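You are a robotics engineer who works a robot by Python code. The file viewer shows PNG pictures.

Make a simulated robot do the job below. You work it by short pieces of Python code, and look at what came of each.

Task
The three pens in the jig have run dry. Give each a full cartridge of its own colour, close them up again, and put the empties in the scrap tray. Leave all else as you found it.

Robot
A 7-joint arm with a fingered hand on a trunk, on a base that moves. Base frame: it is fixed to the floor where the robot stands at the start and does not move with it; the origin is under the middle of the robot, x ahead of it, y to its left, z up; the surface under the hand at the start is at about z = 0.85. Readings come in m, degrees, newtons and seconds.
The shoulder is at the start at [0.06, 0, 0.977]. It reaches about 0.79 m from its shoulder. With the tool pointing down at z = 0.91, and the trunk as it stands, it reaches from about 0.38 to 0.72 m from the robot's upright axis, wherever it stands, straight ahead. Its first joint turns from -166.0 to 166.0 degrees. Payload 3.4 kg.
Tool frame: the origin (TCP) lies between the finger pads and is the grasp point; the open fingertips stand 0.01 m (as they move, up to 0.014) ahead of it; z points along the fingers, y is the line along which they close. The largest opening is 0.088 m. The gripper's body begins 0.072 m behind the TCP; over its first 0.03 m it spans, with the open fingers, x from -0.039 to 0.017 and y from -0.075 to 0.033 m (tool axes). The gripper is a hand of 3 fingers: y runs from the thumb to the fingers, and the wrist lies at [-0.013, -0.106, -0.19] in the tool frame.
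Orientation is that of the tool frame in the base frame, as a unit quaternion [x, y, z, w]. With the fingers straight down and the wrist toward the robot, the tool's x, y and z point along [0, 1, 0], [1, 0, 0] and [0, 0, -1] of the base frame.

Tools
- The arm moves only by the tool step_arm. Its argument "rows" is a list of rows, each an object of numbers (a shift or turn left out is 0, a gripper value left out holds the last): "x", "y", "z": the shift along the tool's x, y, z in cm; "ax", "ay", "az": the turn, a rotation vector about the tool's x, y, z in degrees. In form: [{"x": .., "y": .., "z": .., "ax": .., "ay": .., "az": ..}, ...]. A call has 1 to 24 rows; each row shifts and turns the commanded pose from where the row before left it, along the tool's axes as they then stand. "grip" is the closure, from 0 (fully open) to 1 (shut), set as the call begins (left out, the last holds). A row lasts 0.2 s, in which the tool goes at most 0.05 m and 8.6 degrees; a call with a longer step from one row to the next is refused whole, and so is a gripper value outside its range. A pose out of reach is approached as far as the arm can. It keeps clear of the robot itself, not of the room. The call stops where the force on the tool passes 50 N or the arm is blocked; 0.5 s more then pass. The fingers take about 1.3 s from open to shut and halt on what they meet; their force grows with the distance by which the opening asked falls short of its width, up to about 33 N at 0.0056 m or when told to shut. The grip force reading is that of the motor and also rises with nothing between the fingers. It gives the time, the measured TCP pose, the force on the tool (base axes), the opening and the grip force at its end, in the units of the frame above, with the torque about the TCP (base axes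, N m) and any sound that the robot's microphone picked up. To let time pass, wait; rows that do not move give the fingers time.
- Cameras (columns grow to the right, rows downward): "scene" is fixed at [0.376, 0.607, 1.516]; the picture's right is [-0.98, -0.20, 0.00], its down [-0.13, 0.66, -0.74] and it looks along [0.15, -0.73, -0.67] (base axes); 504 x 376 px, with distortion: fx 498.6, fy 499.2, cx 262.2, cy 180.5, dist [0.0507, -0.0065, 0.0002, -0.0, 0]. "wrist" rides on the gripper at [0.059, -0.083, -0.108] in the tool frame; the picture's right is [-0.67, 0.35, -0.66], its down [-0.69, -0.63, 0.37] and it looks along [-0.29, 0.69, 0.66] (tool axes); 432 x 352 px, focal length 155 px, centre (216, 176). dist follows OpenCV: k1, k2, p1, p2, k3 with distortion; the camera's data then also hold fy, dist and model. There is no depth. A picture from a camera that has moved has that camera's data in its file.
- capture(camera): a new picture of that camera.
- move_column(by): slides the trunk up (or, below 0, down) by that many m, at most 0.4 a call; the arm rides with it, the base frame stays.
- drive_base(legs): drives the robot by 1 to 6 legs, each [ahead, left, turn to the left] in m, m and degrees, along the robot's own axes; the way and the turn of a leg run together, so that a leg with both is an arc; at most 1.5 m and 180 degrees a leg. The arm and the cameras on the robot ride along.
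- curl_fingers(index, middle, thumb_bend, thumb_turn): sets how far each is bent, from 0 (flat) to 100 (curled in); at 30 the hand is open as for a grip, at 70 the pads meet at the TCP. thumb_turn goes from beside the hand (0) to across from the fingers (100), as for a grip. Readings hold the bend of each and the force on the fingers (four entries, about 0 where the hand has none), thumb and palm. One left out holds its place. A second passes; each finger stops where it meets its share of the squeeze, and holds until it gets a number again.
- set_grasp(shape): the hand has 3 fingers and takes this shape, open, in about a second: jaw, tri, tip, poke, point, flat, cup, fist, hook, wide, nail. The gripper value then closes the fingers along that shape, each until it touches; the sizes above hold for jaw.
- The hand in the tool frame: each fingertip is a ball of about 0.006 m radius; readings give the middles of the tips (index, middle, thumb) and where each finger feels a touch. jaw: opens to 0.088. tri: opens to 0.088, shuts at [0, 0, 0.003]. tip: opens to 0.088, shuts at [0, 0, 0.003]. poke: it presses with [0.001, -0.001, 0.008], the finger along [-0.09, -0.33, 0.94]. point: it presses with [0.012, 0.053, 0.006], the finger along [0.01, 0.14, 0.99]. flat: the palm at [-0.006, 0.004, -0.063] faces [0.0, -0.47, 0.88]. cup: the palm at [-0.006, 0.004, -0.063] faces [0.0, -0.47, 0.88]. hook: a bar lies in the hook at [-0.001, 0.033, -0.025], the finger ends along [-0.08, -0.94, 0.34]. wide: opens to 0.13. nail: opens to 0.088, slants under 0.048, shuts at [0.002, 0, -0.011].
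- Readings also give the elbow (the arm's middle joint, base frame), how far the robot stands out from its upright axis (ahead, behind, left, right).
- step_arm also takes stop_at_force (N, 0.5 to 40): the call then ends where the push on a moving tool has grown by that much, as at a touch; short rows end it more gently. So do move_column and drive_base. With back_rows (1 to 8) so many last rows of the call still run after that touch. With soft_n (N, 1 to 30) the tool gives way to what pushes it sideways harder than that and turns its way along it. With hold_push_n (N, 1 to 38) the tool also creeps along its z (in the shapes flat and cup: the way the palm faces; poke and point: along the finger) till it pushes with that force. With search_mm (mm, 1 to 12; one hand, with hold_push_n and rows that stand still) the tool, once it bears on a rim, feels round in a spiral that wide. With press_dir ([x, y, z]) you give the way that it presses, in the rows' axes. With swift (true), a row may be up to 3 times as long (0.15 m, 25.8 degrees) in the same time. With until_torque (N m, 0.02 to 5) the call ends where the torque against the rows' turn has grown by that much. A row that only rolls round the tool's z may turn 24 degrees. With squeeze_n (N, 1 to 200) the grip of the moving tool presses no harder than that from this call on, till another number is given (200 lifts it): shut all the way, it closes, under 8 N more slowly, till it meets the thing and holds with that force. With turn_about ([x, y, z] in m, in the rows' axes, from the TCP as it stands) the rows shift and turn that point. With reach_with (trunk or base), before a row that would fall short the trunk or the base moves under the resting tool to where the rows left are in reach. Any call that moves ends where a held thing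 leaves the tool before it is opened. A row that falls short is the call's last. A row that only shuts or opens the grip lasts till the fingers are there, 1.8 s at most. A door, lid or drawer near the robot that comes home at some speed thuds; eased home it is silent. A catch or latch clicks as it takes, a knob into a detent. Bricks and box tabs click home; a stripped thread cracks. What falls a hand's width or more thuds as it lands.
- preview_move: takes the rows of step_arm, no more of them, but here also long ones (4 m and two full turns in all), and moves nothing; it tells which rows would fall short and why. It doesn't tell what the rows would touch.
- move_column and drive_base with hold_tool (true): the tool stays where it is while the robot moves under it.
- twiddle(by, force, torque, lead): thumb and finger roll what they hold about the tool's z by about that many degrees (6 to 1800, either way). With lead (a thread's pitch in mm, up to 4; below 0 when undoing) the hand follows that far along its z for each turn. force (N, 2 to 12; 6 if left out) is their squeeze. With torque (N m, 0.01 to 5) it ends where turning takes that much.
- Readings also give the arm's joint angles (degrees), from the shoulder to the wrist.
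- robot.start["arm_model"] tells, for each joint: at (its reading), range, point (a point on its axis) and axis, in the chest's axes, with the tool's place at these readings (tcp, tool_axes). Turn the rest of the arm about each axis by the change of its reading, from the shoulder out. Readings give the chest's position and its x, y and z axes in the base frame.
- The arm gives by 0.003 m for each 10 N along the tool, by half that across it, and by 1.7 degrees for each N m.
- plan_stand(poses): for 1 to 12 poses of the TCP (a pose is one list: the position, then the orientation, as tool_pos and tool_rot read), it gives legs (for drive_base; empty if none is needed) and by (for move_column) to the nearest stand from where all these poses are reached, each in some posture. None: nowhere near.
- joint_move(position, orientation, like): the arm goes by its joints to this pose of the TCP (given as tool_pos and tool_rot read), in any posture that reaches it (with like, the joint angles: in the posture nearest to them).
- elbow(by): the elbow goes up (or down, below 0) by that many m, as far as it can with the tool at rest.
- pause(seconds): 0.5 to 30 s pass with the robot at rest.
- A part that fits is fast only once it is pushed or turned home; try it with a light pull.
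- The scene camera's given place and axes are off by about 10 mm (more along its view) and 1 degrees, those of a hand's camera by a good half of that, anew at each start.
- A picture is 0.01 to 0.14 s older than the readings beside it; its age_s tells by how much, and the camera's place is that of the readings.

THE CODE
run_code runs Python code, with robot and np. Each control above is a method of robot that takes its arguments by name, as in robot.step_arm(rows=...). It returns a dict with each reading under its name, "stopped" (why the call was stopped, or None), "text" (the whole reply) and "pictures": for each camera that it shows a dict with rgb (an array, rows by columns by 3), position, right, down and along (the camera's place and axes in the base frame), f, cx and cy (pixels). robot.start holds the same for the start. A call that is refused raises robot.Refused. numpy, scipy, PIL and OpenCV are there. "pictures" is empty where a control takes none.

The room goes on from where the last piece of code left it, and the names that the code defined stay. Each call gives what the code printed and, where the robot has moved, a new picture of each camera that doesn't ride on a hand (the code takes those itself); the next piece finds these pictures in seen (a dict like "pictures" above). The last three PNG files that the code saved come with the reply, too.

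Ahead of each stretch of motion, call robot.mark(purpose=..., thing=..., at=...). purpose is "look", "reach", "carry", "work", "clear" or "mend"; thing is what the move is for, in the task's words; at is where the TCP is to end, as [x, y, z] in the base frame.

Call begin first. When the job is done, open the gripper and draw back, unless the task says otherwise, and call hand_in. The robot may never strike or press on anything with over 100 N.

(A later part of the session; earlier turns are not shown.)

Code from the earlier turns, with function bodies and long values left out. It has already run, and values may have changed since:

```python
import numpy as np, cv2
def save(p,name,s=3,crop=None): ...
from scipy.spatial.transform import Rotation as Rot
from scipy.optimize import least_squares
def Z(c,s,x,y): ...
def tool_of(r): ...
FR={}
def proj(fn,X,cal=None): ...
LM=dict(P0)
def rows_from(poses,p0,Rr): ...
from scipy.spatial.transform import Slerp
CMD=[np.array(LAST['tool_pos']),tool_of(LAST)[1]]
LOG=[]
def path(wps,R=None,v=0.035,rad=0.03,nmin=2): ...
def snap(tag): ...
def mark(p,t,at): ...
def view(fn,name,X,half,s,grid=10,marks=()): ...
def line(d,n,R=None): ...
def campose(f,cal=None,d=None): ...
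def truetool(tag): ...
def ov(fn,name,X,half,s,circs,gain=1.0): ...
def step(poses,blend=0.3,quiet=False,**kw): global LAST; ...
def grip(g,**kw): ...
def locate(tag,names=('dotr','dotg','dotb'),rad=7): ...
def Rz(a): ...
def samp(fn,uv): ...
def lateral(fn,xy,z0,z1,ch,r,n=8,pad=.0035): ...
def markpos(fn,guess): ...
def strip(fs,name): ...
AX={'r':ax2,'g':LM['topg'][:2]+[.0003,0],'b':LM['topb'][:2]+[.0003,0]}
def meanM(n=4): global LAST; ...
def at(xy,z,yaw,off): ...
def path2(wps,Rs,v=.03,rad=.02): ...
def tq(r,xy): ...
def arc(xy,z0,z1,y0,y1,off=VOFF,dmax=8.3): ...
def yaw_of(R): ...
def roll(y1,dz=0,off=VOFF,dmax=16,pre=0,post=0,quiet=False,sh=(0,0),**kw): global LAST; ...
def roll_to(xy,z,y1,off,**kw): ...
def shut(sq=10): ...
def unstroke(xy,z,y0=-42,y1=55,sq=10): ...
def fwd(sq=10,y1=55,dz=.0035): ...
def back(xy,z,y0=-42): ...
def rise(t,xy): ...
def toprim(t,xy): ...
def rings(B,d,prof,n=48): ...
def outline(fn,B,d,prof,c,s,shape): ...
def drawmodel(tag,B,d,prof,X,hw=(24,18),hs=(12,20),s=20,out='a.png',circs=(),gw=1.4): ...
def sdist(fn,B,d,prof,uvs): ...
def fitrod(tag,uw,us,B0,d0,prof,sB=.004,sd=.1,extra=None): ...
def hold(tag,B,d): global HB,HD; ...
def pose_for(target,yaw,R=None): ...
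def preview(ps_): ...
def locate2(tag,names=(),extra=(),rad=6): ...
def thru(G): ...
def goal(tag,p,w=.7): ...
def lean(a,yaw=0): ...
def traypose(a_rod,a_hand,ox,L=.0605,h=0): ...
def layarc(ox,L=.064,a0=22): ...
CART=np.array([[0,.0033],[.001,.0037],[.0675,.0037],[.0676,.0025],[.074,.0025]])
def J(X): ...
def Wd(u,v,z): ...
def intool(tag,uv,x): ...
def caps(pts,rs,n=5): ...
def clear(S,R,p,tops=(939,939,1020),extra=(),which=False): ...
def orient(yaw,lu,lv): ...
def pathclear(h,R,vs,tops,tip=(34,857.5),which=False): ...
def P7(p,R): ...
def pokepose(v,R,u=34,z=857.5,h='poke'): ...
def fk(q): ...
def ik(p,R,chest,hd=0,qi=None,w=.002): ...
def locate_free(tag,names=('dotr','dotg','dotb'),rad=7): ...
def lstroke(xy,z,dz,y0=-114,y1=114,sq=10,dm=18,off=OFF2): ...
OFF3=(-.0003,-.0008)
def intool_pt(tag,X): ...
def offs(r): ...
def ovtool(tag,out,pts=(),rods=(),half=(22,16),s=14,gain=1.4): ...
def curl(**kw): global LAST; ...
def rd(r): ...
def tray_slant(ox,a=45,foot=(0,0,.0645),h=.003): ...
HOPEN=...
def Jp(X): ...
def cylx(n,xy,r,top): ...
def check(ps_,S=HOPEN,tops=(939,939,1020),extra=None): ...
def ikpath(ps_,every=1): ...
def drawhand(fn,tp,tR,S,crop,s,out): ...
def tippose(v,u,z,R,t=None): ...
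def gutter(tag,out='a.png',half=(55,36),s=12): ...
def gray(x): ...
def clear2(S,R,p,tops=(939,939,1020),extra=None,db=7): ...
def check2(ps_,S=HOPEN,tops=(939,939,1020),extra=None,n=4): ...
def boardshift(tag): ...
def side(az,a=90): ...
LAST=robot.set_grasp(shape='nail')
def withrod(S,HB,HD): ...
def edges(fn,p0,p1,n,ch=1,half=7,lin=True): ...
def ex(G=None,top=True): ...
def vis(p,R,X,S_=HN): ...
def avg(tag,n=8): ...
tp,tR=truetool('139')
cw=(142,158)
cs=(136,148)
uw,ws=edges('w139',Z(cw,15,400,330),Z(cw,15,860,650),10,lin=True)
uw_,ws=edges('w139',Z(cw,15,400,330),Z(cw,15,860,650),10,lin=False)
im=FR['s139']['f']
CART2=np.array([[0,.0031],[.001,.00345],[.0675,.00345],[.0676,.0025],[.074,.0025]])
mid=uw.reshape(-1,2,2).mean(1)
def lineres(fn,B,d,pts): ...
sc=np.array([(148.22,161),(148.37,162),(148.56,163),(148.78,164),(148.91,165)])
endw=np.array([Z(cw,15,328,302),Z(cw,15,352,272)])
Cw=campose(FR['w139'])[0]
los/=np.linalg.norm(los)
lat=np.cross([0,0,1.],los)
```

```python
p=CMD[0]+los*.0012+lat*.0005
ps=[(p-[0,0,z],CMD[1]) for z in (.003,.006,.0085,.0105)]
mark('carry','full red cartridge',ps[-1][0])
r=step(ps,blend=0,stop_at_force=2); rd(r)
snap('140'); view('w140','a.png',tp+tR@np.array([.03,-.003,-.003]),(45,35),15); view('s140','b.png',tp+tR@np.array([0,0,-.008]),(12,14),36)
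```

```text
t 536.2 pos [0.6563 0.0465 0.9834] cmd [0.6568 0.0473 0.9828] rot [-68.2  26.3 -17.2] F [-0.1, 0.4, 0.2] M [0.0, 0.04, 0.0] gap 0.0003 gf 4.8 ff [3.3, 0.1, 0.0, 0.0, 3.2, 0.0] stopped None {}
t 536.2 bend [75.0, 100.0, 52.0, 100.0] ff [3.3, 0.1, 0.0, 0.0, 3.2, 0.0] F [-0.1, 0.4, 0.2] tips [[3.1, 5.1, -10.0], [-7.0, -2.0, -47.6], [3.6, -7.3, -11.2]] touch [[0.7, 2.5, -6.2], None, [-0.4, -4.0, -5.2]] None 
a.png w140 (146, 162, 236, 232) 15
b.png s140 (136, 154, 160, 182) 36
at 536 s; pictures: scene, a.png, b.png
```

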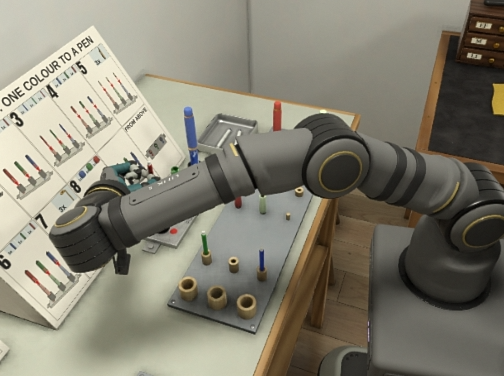

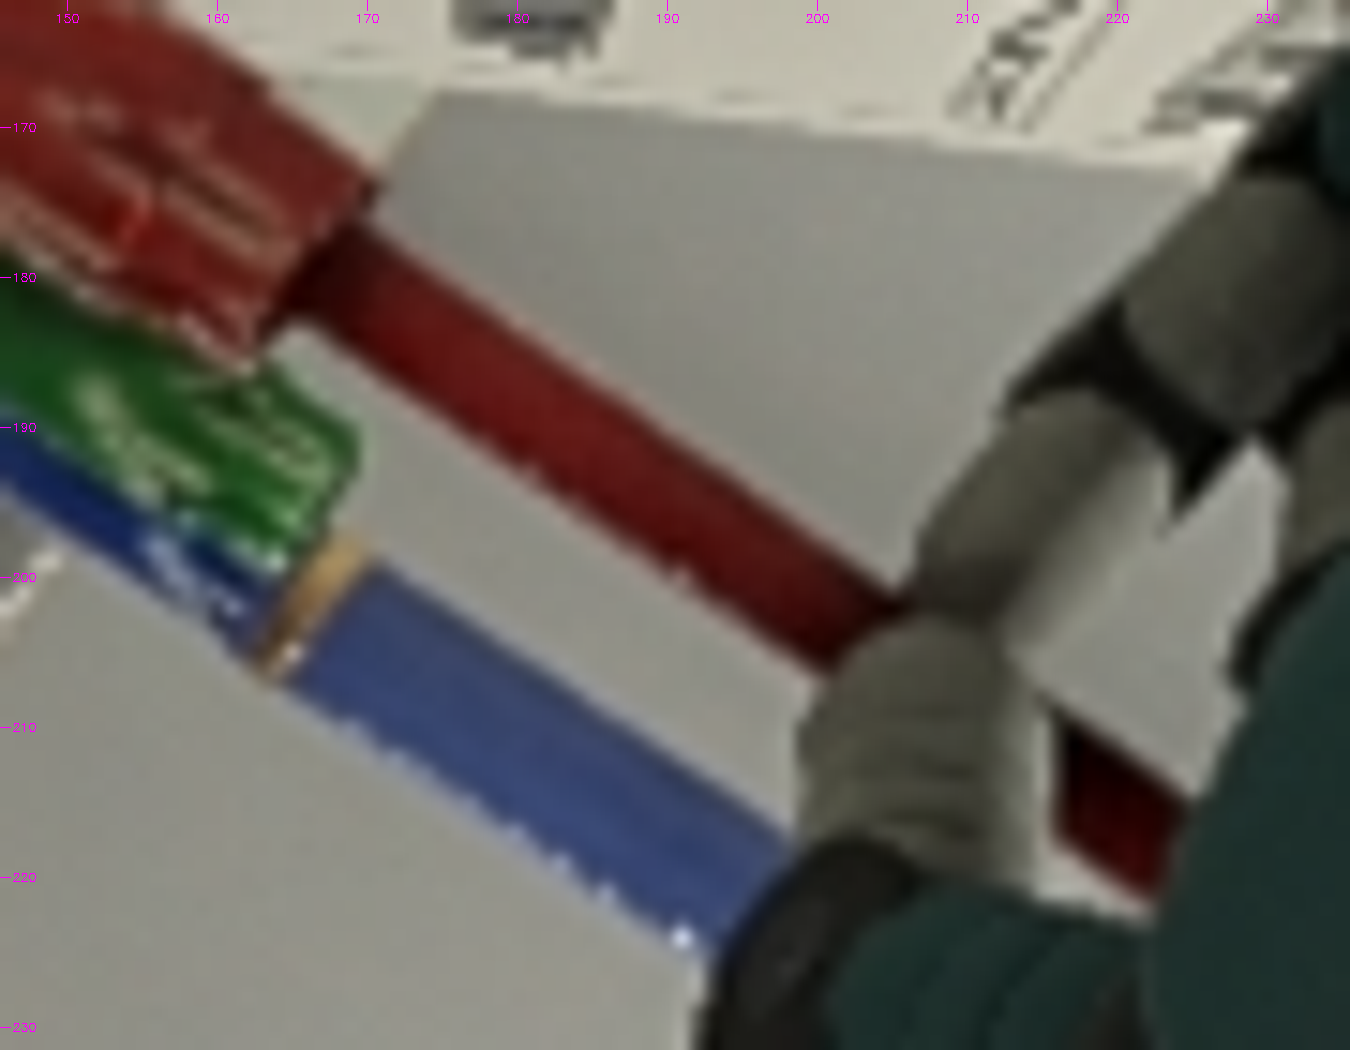

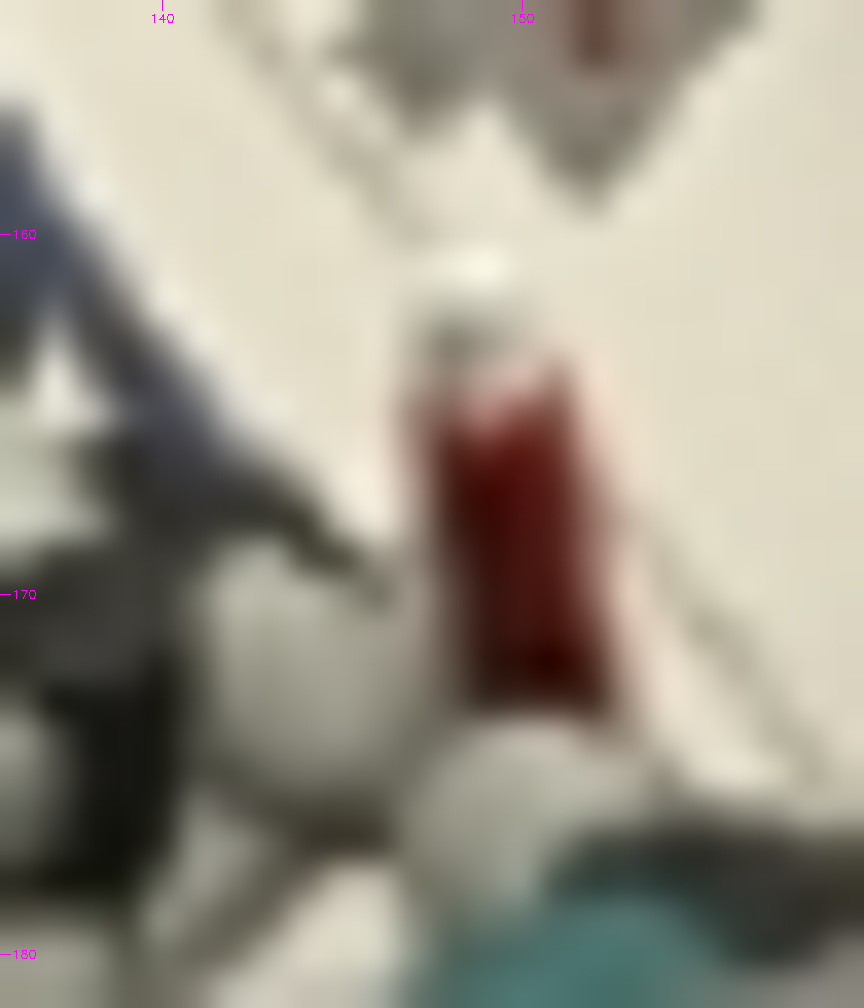

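```python
ps=line([0,0,-.033],7)
mark('carry','full red cartridge',ps[-1][0])
r=step(ps,blend=0,stop_at_force=3); rd(r)
snap('141'); view('w141','a.png',tp+tR@np.array([.055,-.003,-.003]),(60,45),11); view('s141','b.png',tp+[0,0,-.03],(20,20),24)
```

```text
t 538.3 pos [0.6551 0.049  0.9506] cmd [0.6568 0.0473 0.9498] rot [-68.2  26.3 -17.2] F [0.1, 0.1, -0.3] M [0.01, 0.01, 0.02] gap 0.0003 gf 5.0 ff [3.5, 0.1, 0.1, 0.0, 3.4, 0.0] stopped None {}
t 538.3 bend [75.0, 100.0, 52.0, 100.0] ff [3.5, 0.1, 0.1, 0.0, 3.4, 0.0] F [0.1, 0.1, -0.3] tips [[3.1, 5.1, -10.0], [-7.0, -2.0, -47.6], [3.6, -7.3, -11.2]] touch [[-0.6, 2.0, -5.8], None, [-0.3, -4.0, -5.1]] None 
a.png w141 (144, 154, 264, 244) 11
b.png s141 (135, 161, 175, 201) 24
at 538 s; pictures: scene, a.png, b.png
```

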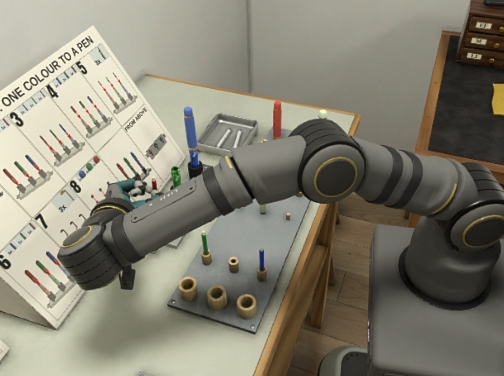

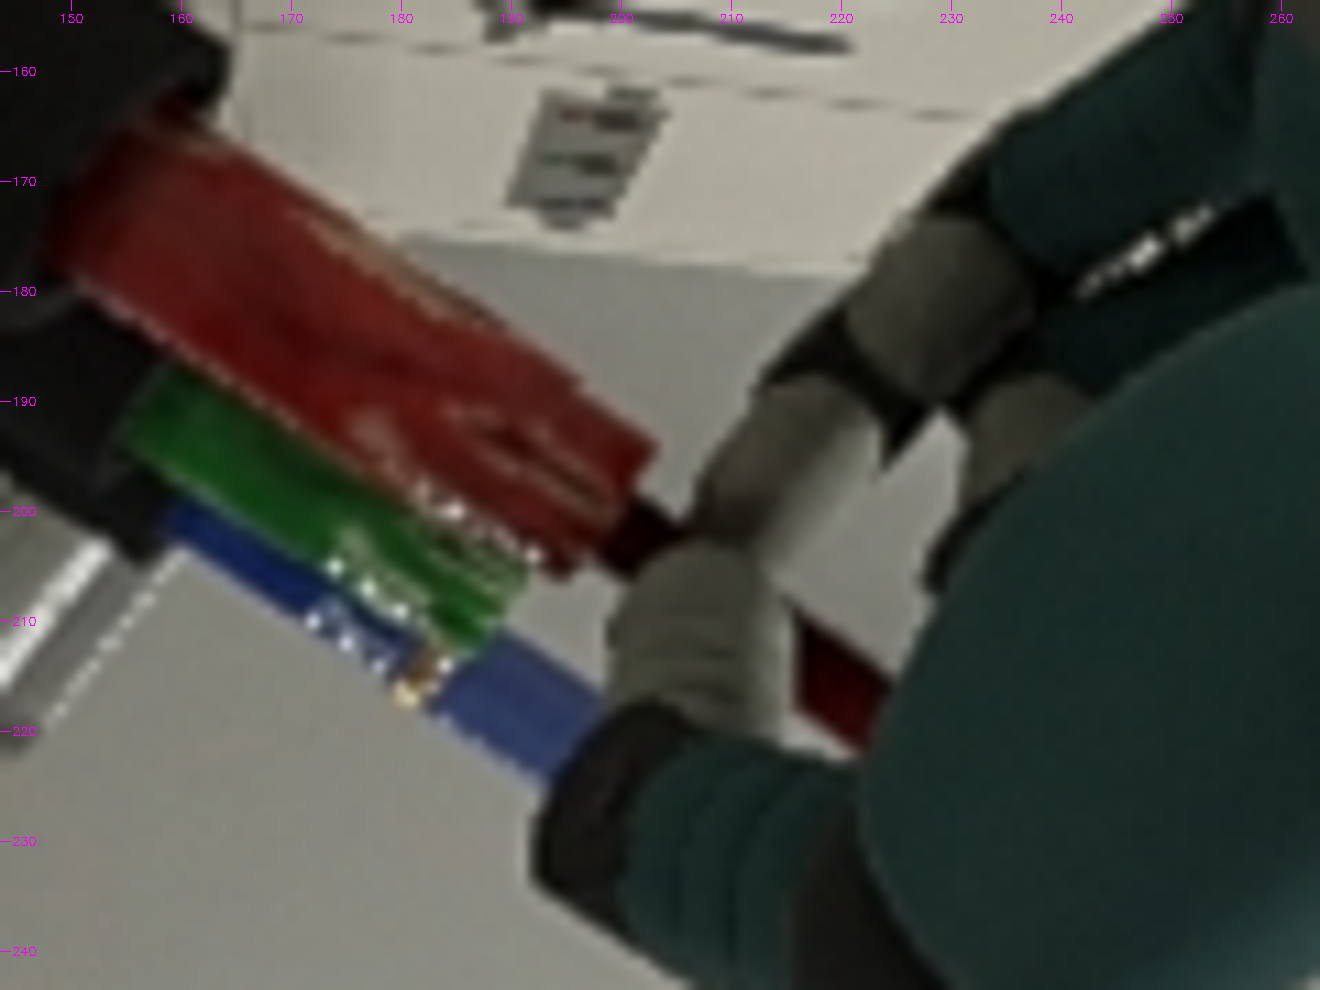

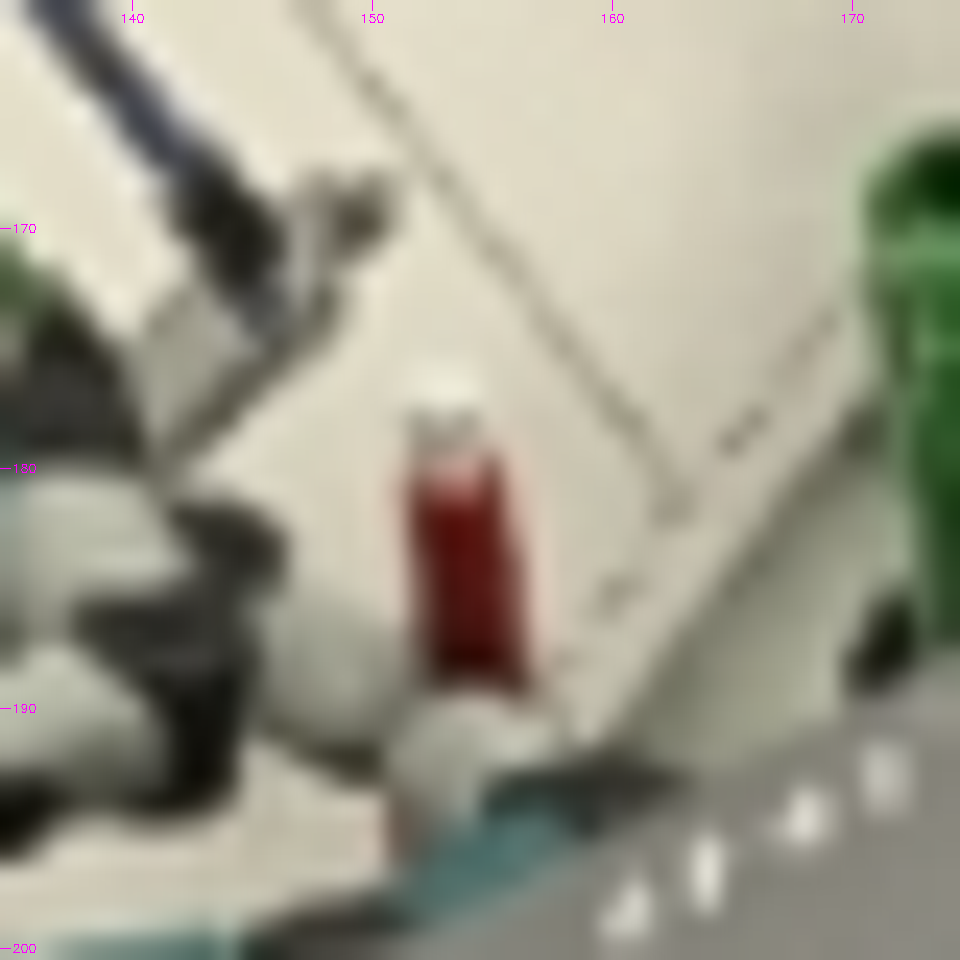

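```python
mark('clear','full red cartridge',CMD[0])
r=grip(.72); rd(r)
snap('142'); 
drawmodel('142',np.r_[AX['r'][:2],.9575-.074],np.array([0,0,1.]),CART,np.r_[AX['r'][:2],.947],hw=(36,28),hs=(16,26),s=15)
for tops,nm in (((939,994,939),'g'),):
    pass
# clearance of the rolling hand at a pen for a neighbour on either side
for pen,v in (('r',70),('g',0),('b',-70)):
    for h in (958,996,1020):
        tops=[h,h,h]; tops['rgb'.index(pen)]=800
        ps_=[at(AX[pen][:2],.957,y,OFF3) for y in range(-114,115,6)]
        print(pen,h,end=' '); c=[clear2(HOPEN,R,Jp(p),tops) for p,R in ps_]
        print({k:min((x[k][0],y) for x,y in zip(c,range(-114,115,6))) for k in('pen0','pen1','pen2','board') if k!='pen%d'%'rgb'.index(pen)})
```

```text
t 539.6 pos [0.6553 0.0488 0.9506] cmd [0.6568 0.0473 0.9498] rot [-68.2  26.3 -17.2] F [-0.8, 0.2, 0.2] M [0.03, -0.01, -0.03] gap 0.0239 gf 0.0 ff [0.0, 0.0, 0.0, 0.0, 0.0, 0.1] stopped None {}
t 539.6 bend [70.0, 93.0, 50.0, 100.0] ff [0.0, 0.0, 0.0, 0.0, 0.0, 0.1] F [-0.8, 0.2, 0.2] tips [[0.5, 17.9, -9.9], [-6.9, -2.2, -38.8], [2.1, -19.9, -11.1]] touch [] None 
c1.png w142 (169, 178, 241, 234) 15
c2.png s142 (137, 165, 169, 217) 15
r 958 {'pen1': (30.7, -72), 'pen2': (95.7, -72), 'board': (49.2, -114)}
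r 996 {'pen1': (23.2, -72), 'pen2': (65.0, 114), 'board': (49.2, -114)}
r 1020 {'pen1': (21.4, -72), 'pen2': (41.8, 114), 'board': (49.2, -114)}
g 958 {'pen0': (30.8, 108), 'pen2': (30.8, -72), 'board': (48.3, -114)}
g 996 {'pen0': (23.3, 108), 'pen2': (23.3, -72), 'board': (48.3, -114)}
g 1020 {'pen0': (21.5, 108), 'pen2': (21.5, -72), 'board': (48.3, -114)}
b 958 {'pen0': (95.7, 108), 'pen1': (30.7, 108), 'board': (47.6, -114)}
b 996 {'pen0': (63.3, -54), 'pen1': (23.1, 108), 'board': (47.6, -114)}
b 1020 {'pen0': (39.7, -54), 'pen1': (21.3, 108), 'board': (47.6, -114)}
at 540 s; pictures: scene, a.png
```

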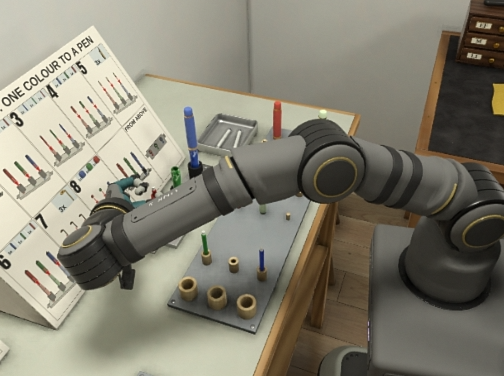

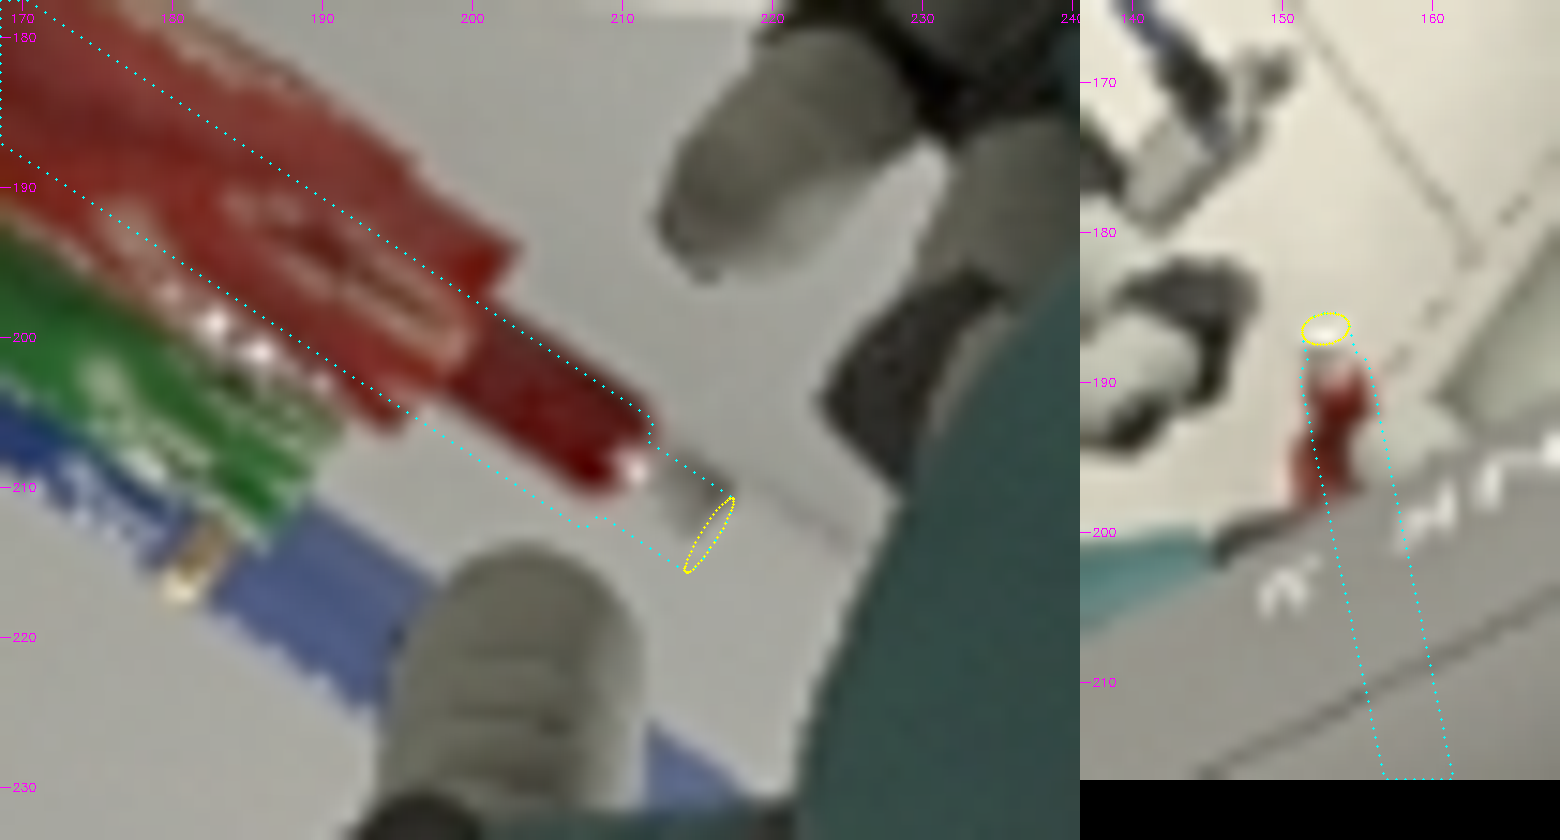

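```python
for i,q in enumerate(LOG):
    if 395<q['clock']<470:
        print(i,q['clock'],q.get('shape'),q['bend'],q['tool_pos'],round(yaw_of(tool_of(q)[1])),q['finger forces'],np.round(np.array(q['fingertips'])*1000,1).tolist(),q['finger_gap'])
```

```text
186 398.3 jaw [59.0, 59.0, 59.0, 100.0] [0.6476, -0.0147, 0.9572] -114 [0.0, 0.0, 0.0, 0.0, 0.0, 0.0] [[5.3, 18.1, 3.8], [-10.2, 18.5, 2.6], [0.0, -19.6, 3.1]] 0.0243
187 400.5 jaw [69.0, 70.0, 67.0, 100.0] [0.6476, -0.0148, 0.9573] -114 [4.6, 2.2, 0.0, 0.0, 7.5, 0.0] [[4.4, 8.3, 2.7], [-9.1, 5.8, 3.1], [0.1, -9.6, 3.4]] 0.0056
188 404.4 jaw [69.0, 70.0, 67.0, 100.0] [0.6455, -0.0142, 0.9595] 114 [6.3, 5.8, 0.0, 0.0, 9.3, 0.0] [[4.4, 8.3, 2.7], [-8.9, 6.0, 3.5], [0.5, -10.3, 2.2]] 0.0042
189 409.3 jaw [59.0, 58.0, 59.0, 100.0] [0.6457, -0.0147, 0.96] -114 [0.1, 0.0, 0.1, 0.1, 0.0, 0.0] [[4.2, 18.2, 3.3], [-10.4, 19.1, 3.0], [0.7, -19.6, 2.5]] 0.0238
190 410.9 jaw [68.0, 70.0, 66.0, 100.0] [0.6477, -0.0162, 0.9603] -114 [5.3, 2.7, 0.1, 0.2, 7.4, 0.1] [[4.7, 8.6, 3.5], [-8.7, 6.7, 3.4], [-0.2, -10.7, 1.4]] 0.0049
191 414.3 jaw [69.0, 70.0, 67.0, 100.0] [0.6466, -0.0147, 0.9617] 114 [8.3, 5.0, 0.1, 0.0, 9.0, 0.0] [[7.0, 5.9, 4.1], [-8.7, 6.7, 3.4], [0.6, -9.8, 2.8]] 0.0033
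192 418.4 jaw [59.0, 59.0, 59.0, 100.0] [0.6479, -0.0153, 0.9614] -114 [0.0, 0.0, 0.0, 0.1, 0.0, 0.0] [[4.6, 18.1, 2.6], [-8.6, 19.6, 2.9], [-0.3, -19.9, 2.8]] 0.024
193 419.9 jaw [68.0, 66.0, 70.0, 100.0] [0.6499, -0.0147, 0.9613] -114 [3.3, 3.9, 0.0, 0.0, 7.4, 0.0] [[5.8, 9.6, 3.2], [-9.3, 9.2, 4.5], [-0.3, -8.7, 2.5]] 0.0018
194 422.8 jaw [70.0, 68.0, 68.0, 100.0] [0.6452, -0.0134, 0.9627] 62 [3.9, 3.5, 0.0, 0.1, 9.7, 0.0] [[5.2, 6.3, 3.3], [-10.3, 6.8, 3.5], [2.1, -8.0, 2.6]] 0.0034
195 424.0 jaw [70.0, 67.0, 70.0, 100.0] [0.6438, -0.0139, 0.9634] 63 [3.8, 4.9, 0.0, 0.0, 9.7, 0.0] [[5.2, 6.3, 3.3], [-10.6, 6.9, 5.2], [-0.2, -9.4, 2.9]] 0.0018
196 425.6 jaw [70.0, 65.0, 70.0, 100.0] [0.6454, -0.016, 0.9662] 114 [2.9, 7.3, 0.0, 0.1, 8.3, 0.0] [[5.2, 6.3, 3.3], [-9.6, 9.2, 3.4], [-2.2, -8.0, 2.1]] 0.0023
197 427.7 jaw [69.0, 67.0, 70.0, 100.0] [0.6451, -0.0149, 0.994] 114 [3.2, 6.4, 0.0, 0.0, 6.3, 0.1] [[5.7, 8.4, 2.9], [-8.9, 8.4, 4.2], [0.0, -9.5, 2.8]] 0.003
198 431.6 jaw [69.0, 67.0, 69.0, 100.0] [0.4887, -0.0123, 0.8996] 55 [2.8, 5.9, 0.0, 0.0, 6.6, 0.0] [[5.7, 8.4, 2.9], [-11.0, 9.0, 3.7], [0.1, -8.4, 3.2]] 0.003
199 434.4 jaw [70.0, 67.0, 69.0, 100.0] [0.4875, -0.0142, 0.8819] 55 [4.0, 7.2, 0.0, 0.0, 8.6, 0.0] [[6.9, 7.3, 3.3], [-11.0, 9.0, 3.7], [0.1, -8.4, 3.2]] 0.0035
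200 435.8 jaw [59.0, 58.0, 60.0, 100.0] [0.4878, -0.0146, 0.8815] 55 [0.0, 0.0, 0.0, 0.1, 0.0, 0.1] [[4.7, 18.9, 3.7], [-9.5, 18.8, 4.4], [0.1, -18.7, 3.6]] 0.0238
201 439.1 jaw [59.0, 59.0, 60.0, 100.0] [0.6486, -0.0146, 0.979] 20 [0.0, 0.1, 0.0, 0.0, 0.0, 0.0] [[4.9, 18.1, 3.8], [-8.6, 18.3, 2.7], [-0.2, -20.2, 3.1]] 0.0232
202 441.6 tip [61.0, 93.0, 61.0, 100.0] [0.6471, -0.0156, 0.9494] 20 [0.0, 0.0, 0.1, 0.0, 0.0, 0.0] [[0.0, 15.2, 3.6], [-6.7, -3.1, -39.6], [-0.6, -15.9, 1.9]] 0.021
203 442.5 tip [64.0, 93.0, 63.0, 100.0] [0.6473, -0.0142, 0.9505] 20 [0.0, 0.1, 0.1, 0.0, 0.0, 0.0] [[-0.2, 12.1, 3.4], [-6.7, -3.1, -39.6], [-0.6, -13.3, 2.1]] 0.0153
204 443.5 tip [68.0, 94.0, 69.0, 100.0] [0.6474, -0.0139, 0.9507] 20 [5.5, 0.0, 0.0, 0.1, 4.8, 0.0] [[1.1, 6.0, 3.4], [-6.3, -3.1, -40.8], [0.8, -8.6, 2.9]] 0.0002
205 445.2 tip [67.0, 97.0, 68.0, 100.0] [0.6472, -0.0143, 0.9783] 20 [4.0, 0.0, 0.0, 0.0, 3.8, 0.0] [[1.1, 6.0, 3.4], [-7.5, -2.3, -44.6], [-0.2, -8.7, 1.7]] 0.0002
206 446.9 tip [67.0, 97.0, 69.0, 100.0] [0.6473, -0.0125, 0.9498] 20 [3.3, 0.0, 0.0, 0.0, 3.1, 0.1] [[1.1, 6.0, 3.4], [-7.5, -2.3, -44.6], [1.0, -9.6, 3.4]] 0.0002
207 448.1 tip [60.0, 94.0, 61.0, 100.0] [0.6486, -0.0166, 0.9494] 20 [0.0, 0.0, 0.0, 0.0, 0.1, 0.0] [[0.0, 17.1, 3.4], [-6.6, -3.3, -40.5], [0.0, -16.1, 1.6]] 0.0231
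208 449.7 fingers [62.0, 87.0, 61.0, 100.0] [0.6486, -0.0163, 0.9495] 20 [0.0, 0.0, 0.0, 0.0, 0.1, 0.1] [[0.2, 14.1, 4.5], [-8.5, -4.7, -29.3], [0.4, -15.1, 2.1]] 0.0135
209 453.8 fingers [61.0, 72.0, 62.0, 100.0] [0.6486, -0.0163, 0.9495] 20 [0.0, 0.1, 0.0, 0.0, 0.0, 0.1] [[0.0, 14.2, 3.6], [-8.8, 2.6, 1.0], [0.1, -14.2, 3.0]] 0.0138
210 454.4 fingers [61.0, 71.0, 62.0, 100.0] [0.6476, -0.0153, 0.9496] 20 [0.1, 0.0, 0.1, 0.1, 0.1, 0.0] [[0.0, 14.2, 3.6], [-9.3, 2.7, 2.3], [0.1, -14.2, 3.0]] 0.0138
211 455.2 fingers [61.0, 71.0, 62.0, 100.0] [0.6466, -0.0141, 0.9513] 20 [0.1, 0.0, 0.1, 0.0, 0.1, 0.0] [[0.0, 14.2, 3.6], [-9.3, 2.7, 2.3], [0.1, -14.2, 3.0]] 0.0138
212 456.5 fingers [71.0, 71.0, 70.0, 100.0] [0.6465, -0.0141, 0.9513] 20 [5.2, 0.3, 0.1, 0.0, 6.3, 0.1] [[5.5, 5.0, 1.8], [-9.2, 4.5, 2.2], [-2.3, -7.7, 2.2]] 0.0
213 459.0 fingers [71.0, 71.0, 69.0, 100.0] [0.647, -0.0132, 0.9932] 20 [2.0, 3.3, 0.1, 0.1, 2.9, 0.0] [[4.3, 5.1, 1.6], [-9.6, 2.8, 1.6], [1.6, -5.9, 1.2]] 0.0
214 462.4 fingers [71.0, 71.0, 69.0, 100.0] [0.5958, -0.202, 0.9027] 0 [2.2, 3.3, 0.0, 0.0, 2.5, 0.0] [[4.3, 5.1, 1.6], [-9.6, 2.8, 1.6], [1.2, -5.9, 1.4]] 0.0
215 463.1 fingers [71.0, 71.0, 69.0, 100.0] [0.5963, -0.2019, 0.8978] 0 [2.2, 3.4, 0.0, 0.0, 2.5, 0.0] [[4.3, 5.1, 1.6], [-9.6, 2.8, 1.6], [1.2, -5.9, 1.4]] 0.0
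216 464.5 fingers [58.0, 71.0, 60.0, 100.0] [0.5962, -0.202, 0.8978] 0 [0.1, 0.0, 0.0, 0.0, 0.0, 0.0] [[4.8, 19.9, 3.1], [-8.6, 4.1, 1.2], [0.1, -21.5, 1.5]] 0.0256
217 469.3 fingers [58.0, 71.0, 59.0, 100.0] [0.6907, -0.0155, 0.9873] -70 [0.0, 0.0, 0.0, 0.1, 0.0, 0.0] [[4.8, 19.9, 3.1], [-8.6, 4.1, 1.2], [0.1, -21.5, 1.5]] 0.0258
at 540 s; pictures: none, as the robot has not moved
```

```python
ch=np.array(LAST['chest position'])
for yaw in (0,20,40,60):
    p,R=at(LM['cg'][:2],.9232,yaw,(0,0)); q,e=ik(p,R,ch,qi=[10,20,10,110,-40,20,60],w=.01); p2,R2=at(LM['cg'][:2],1.02,yaw,(0,0)); q2,e2=ik(p2,R2,ch,qi=q,w=.01); print(yaw,np.round(q),round(e,1),np.round(q2),round(e2,1))
YC=35
pH,RH=at(LM['cg'][:2],.955,YC,(0,0))
p1=CMD[0]-CMD[1][:,2]*.028+[0,0,.004]
sl=Slerp([0,1],Rot.from_matrix([CMD[1],RH]))
ps=path2([p1,Wd(-.05,.115,.99),pH],[CMD[1],sl(.55).as_matrix(),RH],v=.02,rad=.02); print(len(ps),max(np.linalg.norm([q['ax'],q['ay'],q['az']]) for q in rows_from(ps,*CMD)))
check2(ps[3:],HOPEN,tops=(958,939,1020),n=5); ikpath(ps,4); preview(ps)
```

```text
0 [-11.  -5.   6. 125. -31.  30.  49.] 0.0 [-16. -11.   1. 112. -21.  47.  36.] 0.0
20 [ -9.  -6.   1. 126.   1.  24.  -2.] 0.0 [-10. -11.   0. 112.   1.  42.  -1.] 0.0
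40 [ -2.  -3.   1. 123.  32.  31. -51.] 0.0 [ -2.  -9.   1. 110.  22.  47. -38.] 0.0
60 [  6.   2.   5. 116.  42.  45. -78.] 0.0 [  3.  -3.   2. 104.  34.  59. -64.] 0.0
21 7.387829547908409
[(-4.9, 'pen0', [0, -7, 2], 0), (16.2, 'cg', [0, -7, 2], 17), (43.5, 'board', [10, 26, -67], 0), (50.4, 'sock0', [5, 6, 2], 0), (63.6, 'pen1', [5, 6, 2], 0)]
0 [-23  55   4  55 -73 102  33] 0.0
4 [-26  59   0  45 -71 104  28] 0.0
8 [-27  33   1  73 -56  83  33] 0.0
12 [-23   9   0  97 -37  57  23] 0.0
16 [-14  -3  -1 113  -7  37  -6] 0.0
20 [ -6  -7  -1 120  22  34 -36] 0.0
every row is in reach
fingertips at the last pose, as now bent (base frame): [[0.577, 0.121, 0.965], [0.561, 0.105, 0.995], [0.543, 0.106, 0.966]]
at 540 s; pictures: scene
```

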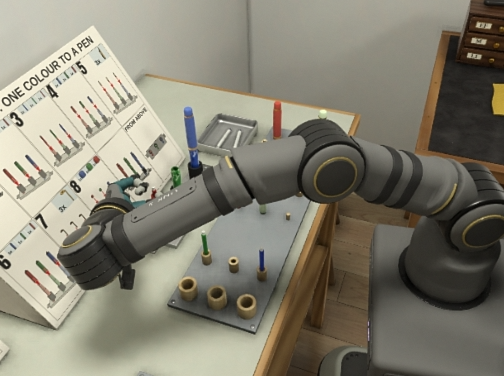

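```python
YC=25
pH,RH=at(LM['cg'][:2],.955,YC,(0,0))
sl=Slerp([0,1],Rot.from_matrix([CMD[1],RH]))
ps=path2([p1,Wd(-.05,.118,.99),pH],[CMD[1],sl(.55).as_matrix(),RH],v=.02,rad=.018); print([J(p).round().tolist() for p,_ in ps[:9]])
mark('reach','full green cartridge',pH)
r=step(ps); print(r['joint angles'],'reach' in r['text'])
LAST=robot.set_grasp(shape='jaw'); LOG.append(LAST); rd(LAST)
snap('143'); save(FR['w143']['p'],'b.png',3)
drawmodel('143',LM['cg']-[0,0,.074],np.array([0,0,1.]),CART,LM['cg']-[0,0,.02],hw=(30,26),hs=(16,26),s=15)
```

```text
[[1.0, 64.0, 951.0], [3.0, 69.0, 953.0], [5.0, 74.0, 956.0], [6.0, 81.0, 959.0], [3.0, 88.0, 964.0], [-3.0, 94.0, 968.0], [-12.0, 98.0, 972.0], [-21.0, 103.0, 976.0], [-30.0, 108.0, 981.0]]
t 543.9 pos [0.5595 0.1116 0.956 ] cmd [0.5611 0.1121 0.9553] rot [ 0.1  0.1 24.6] F [-0.5, 0.4, -0.2] M [0.04, 0.01, 0.03] gap 0.024 gf 0.1 ff [0.1, 0.0, 0.1, 0.0, 0.0, 0.0] stopped None {}
[8.2, -8.7, 15.2, 121.4, 13.6, 30.9, -17.1] False
t 544.8 bend [32.0, 36.0, 35.0, 98.0] ff [0.0, 0.0, 0.1, 0.1, 0.1, 0.1] F [0.2, 0.0, -0.7] tips [[4.1, 46.9, 3.2], [-8.5, 44.1, 3.6], [1.3, -50.5, 2.2]] touch [] None 
c1.png w143 (150, 192, 210, 244) 15
c2.png s143 (187, 213, 219, 265) 15
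at 545 s; pictures: scene, b.png, a.png
```

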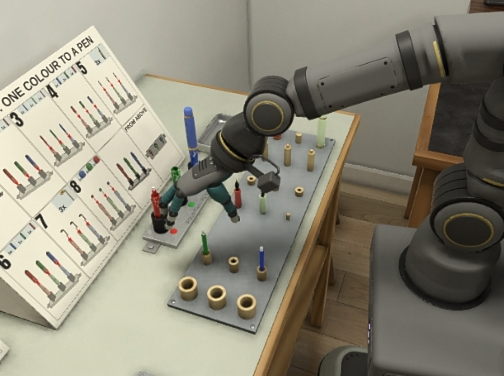

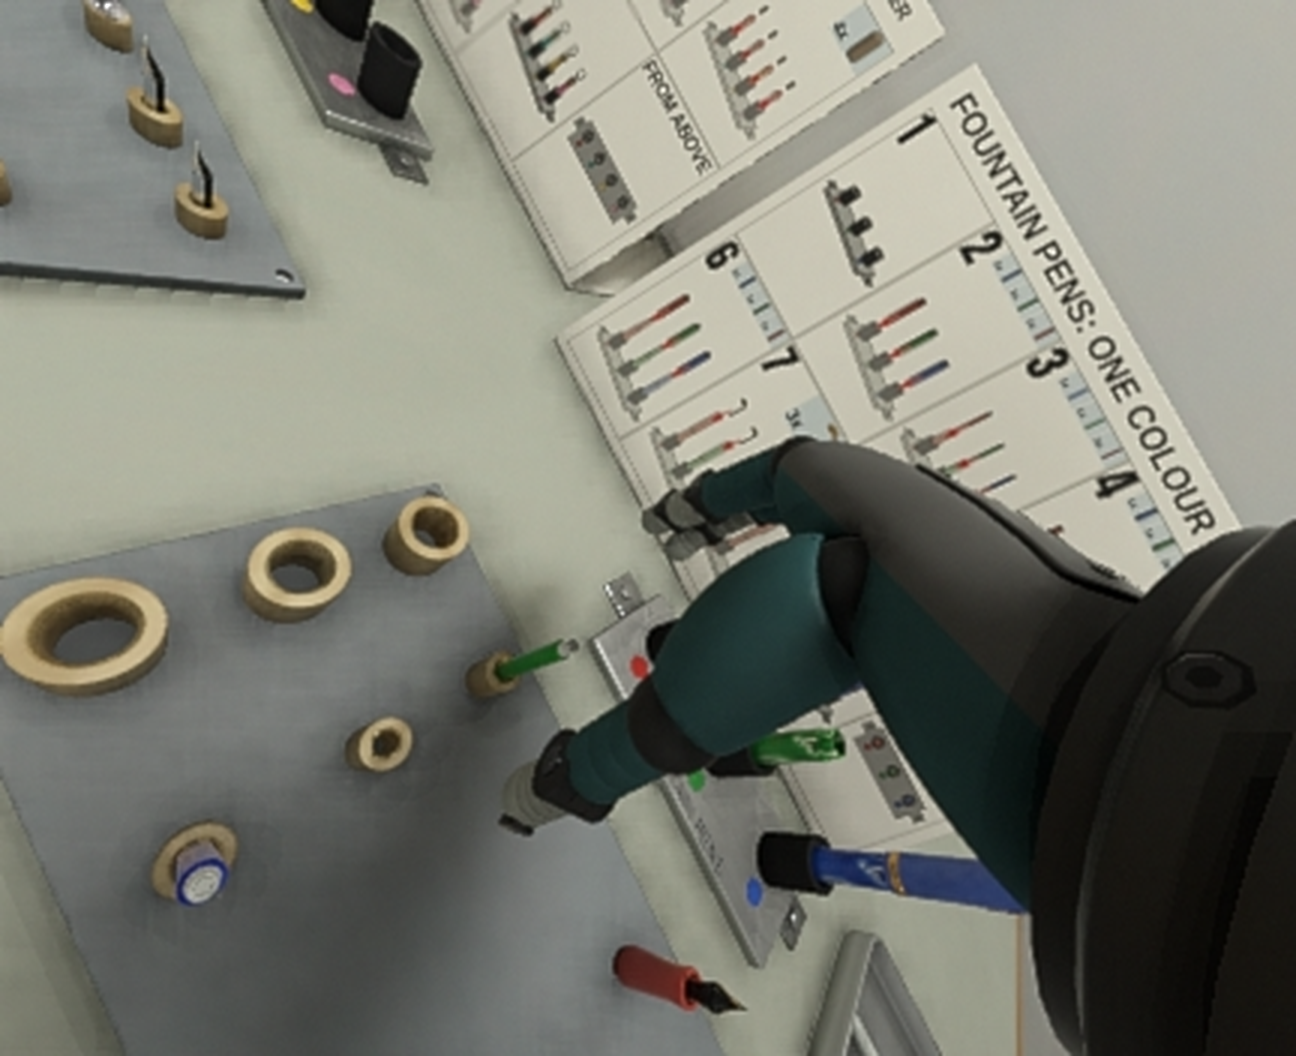

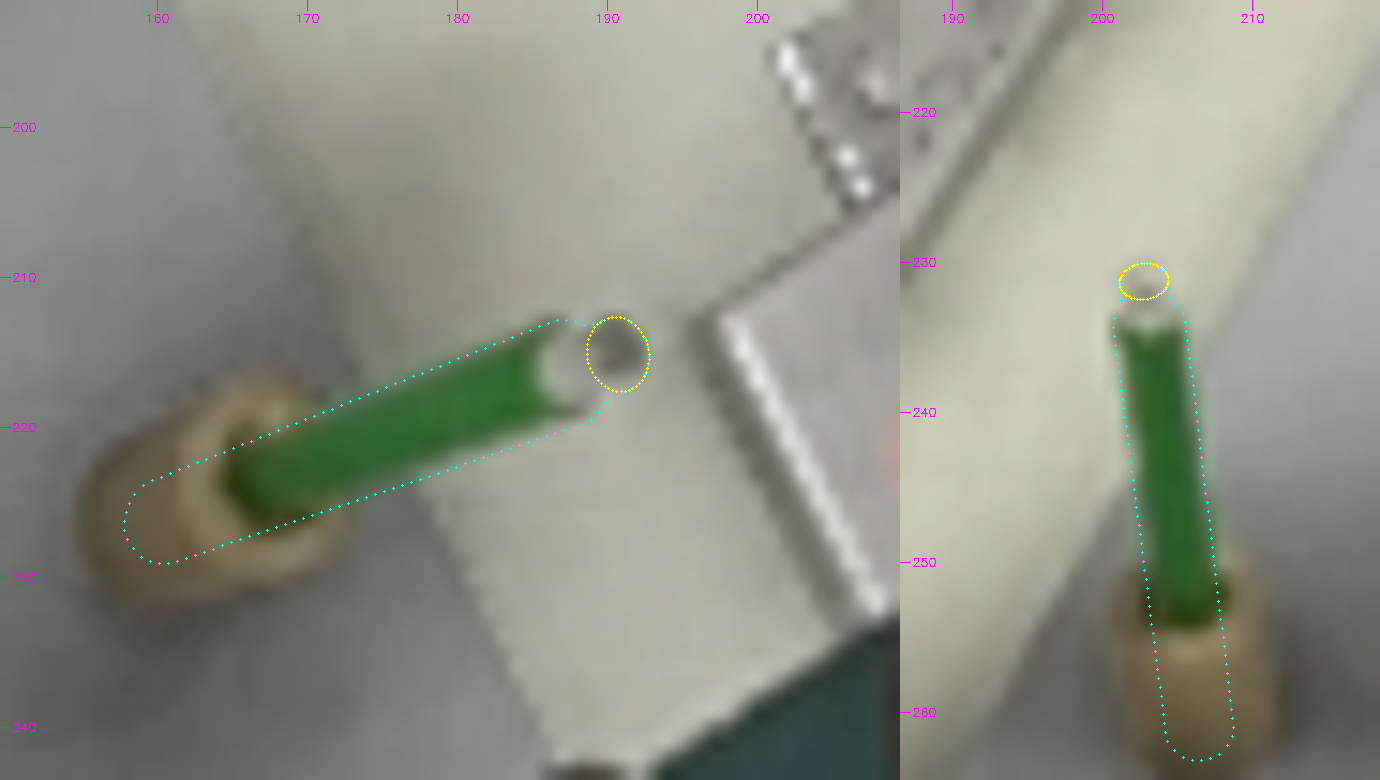

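```python
locate('143',('dotr','dotb')); e=intool_pt('143',LM['cg']); tp,tR=truetool('143')
p,R=at(LM['cg'][:2],.920,YC,(.0002,0)); p=p+np.clip(CMD[0]-tp,-.001,.001)*[1,1,0]*.7
ps=path([p],R,v=.008)
mark('reach','full green cartridge',p)
r=step(ps,grip=.78,squeeze_n=12,blend=0); rd(r)
snap('144'); locate('144',('dotr','dotb')); e=intool_pt('144',LM['cg'])
drawmodel('144',LM['cg']-[0,0,.074],np.array([0,0,1.]),CART,LM['cg']-[0,0,.02],hw=(34,28),hs=(16,26),s=15)
```

```text
143 d [ 0.1 -0.3  0.  -0.1 -0.   0.1] cost 0.1 [0.5597 0.1113 0.956 ]
in tool [ 0.5  2.4 25.4]
t 547.6 pos [0.5639 0.1129 0.9195] cmd [0.5626 0.1127 0.92  ] rot [ 0.   0.2 24.6] F [0.3, 0.1, -1.0] M [0.0, -0.01, 0.02] gap 0.0188 gf 0.0 ff [0.1, 0.0, 0.0, 0.0, 0.0, 0.1] stopped None {}
t 547.6 bend [62.0, 61.0, 61.0, 100.0] ff [0.1, 0.0, 0.0, 0.0, 0.0, 0.1] F [0.3, 0.1, -1.0] tips [[5.4, 15.2, 2.8], [-9.1, 15.5, 4.6], [-0.2, -16.0, 2.1]] touch [] None 
144 d [ 1.6 -2.5 -0.9  0.7 -0.1  0.3] cost 50.7 [0.5655 0.1104 0.9186]
in tool [  2.8  -3.  -12. ]
c1.png w144 (164, 183, 232, 239) 15
c2.png s144 (187, 213, 219, 265) 15
at 548 s; pictures: scene, a.png
```

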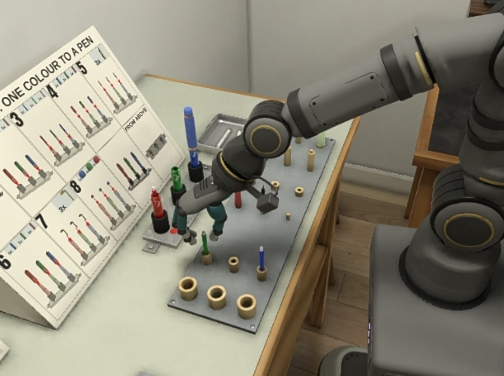

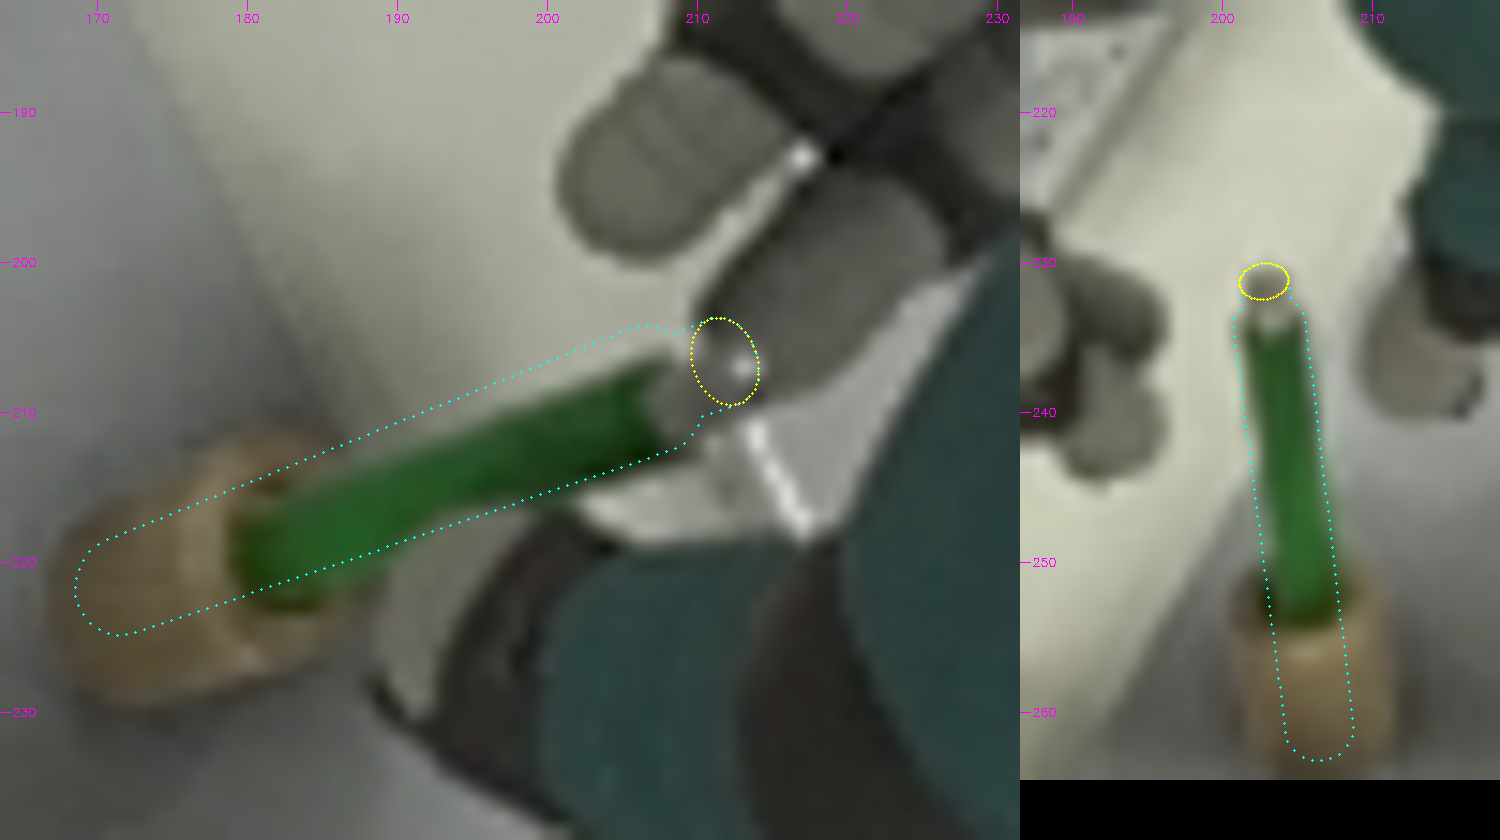

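```python
FR['w144']['d']=np.zeros(6)
ov('w144','a.png',Wd(-.09,.09,.88),(110,90),6,[(LM['ring1'],.013),(LM['ring2'],.013),(LM['cb'],.0025),(LM['cg'],.0025),(LM['dotb'],.005),(LM['dotg'],.005),(LM['dotr'],.005)],1.3)
drawmodel('144',LM['cg']-[0,0,.074],np.array([0,0,1.]),CART,LM['cg']-[0,0,.02],hw=(34,28),hs=(16,26),s=15,out='b.png')
e=intool_pt('144',LM['cg'])
```

```text
a.png w144 (90, 138, 310, 318) 6
c1.png w144 (166, 184, 234, 240) 15
c2.png s144 (187, 213, 219, 265) 15
in tool [ -0.   -2.2 -11.1]
at 548 s; pictures: a.png, b.png
```

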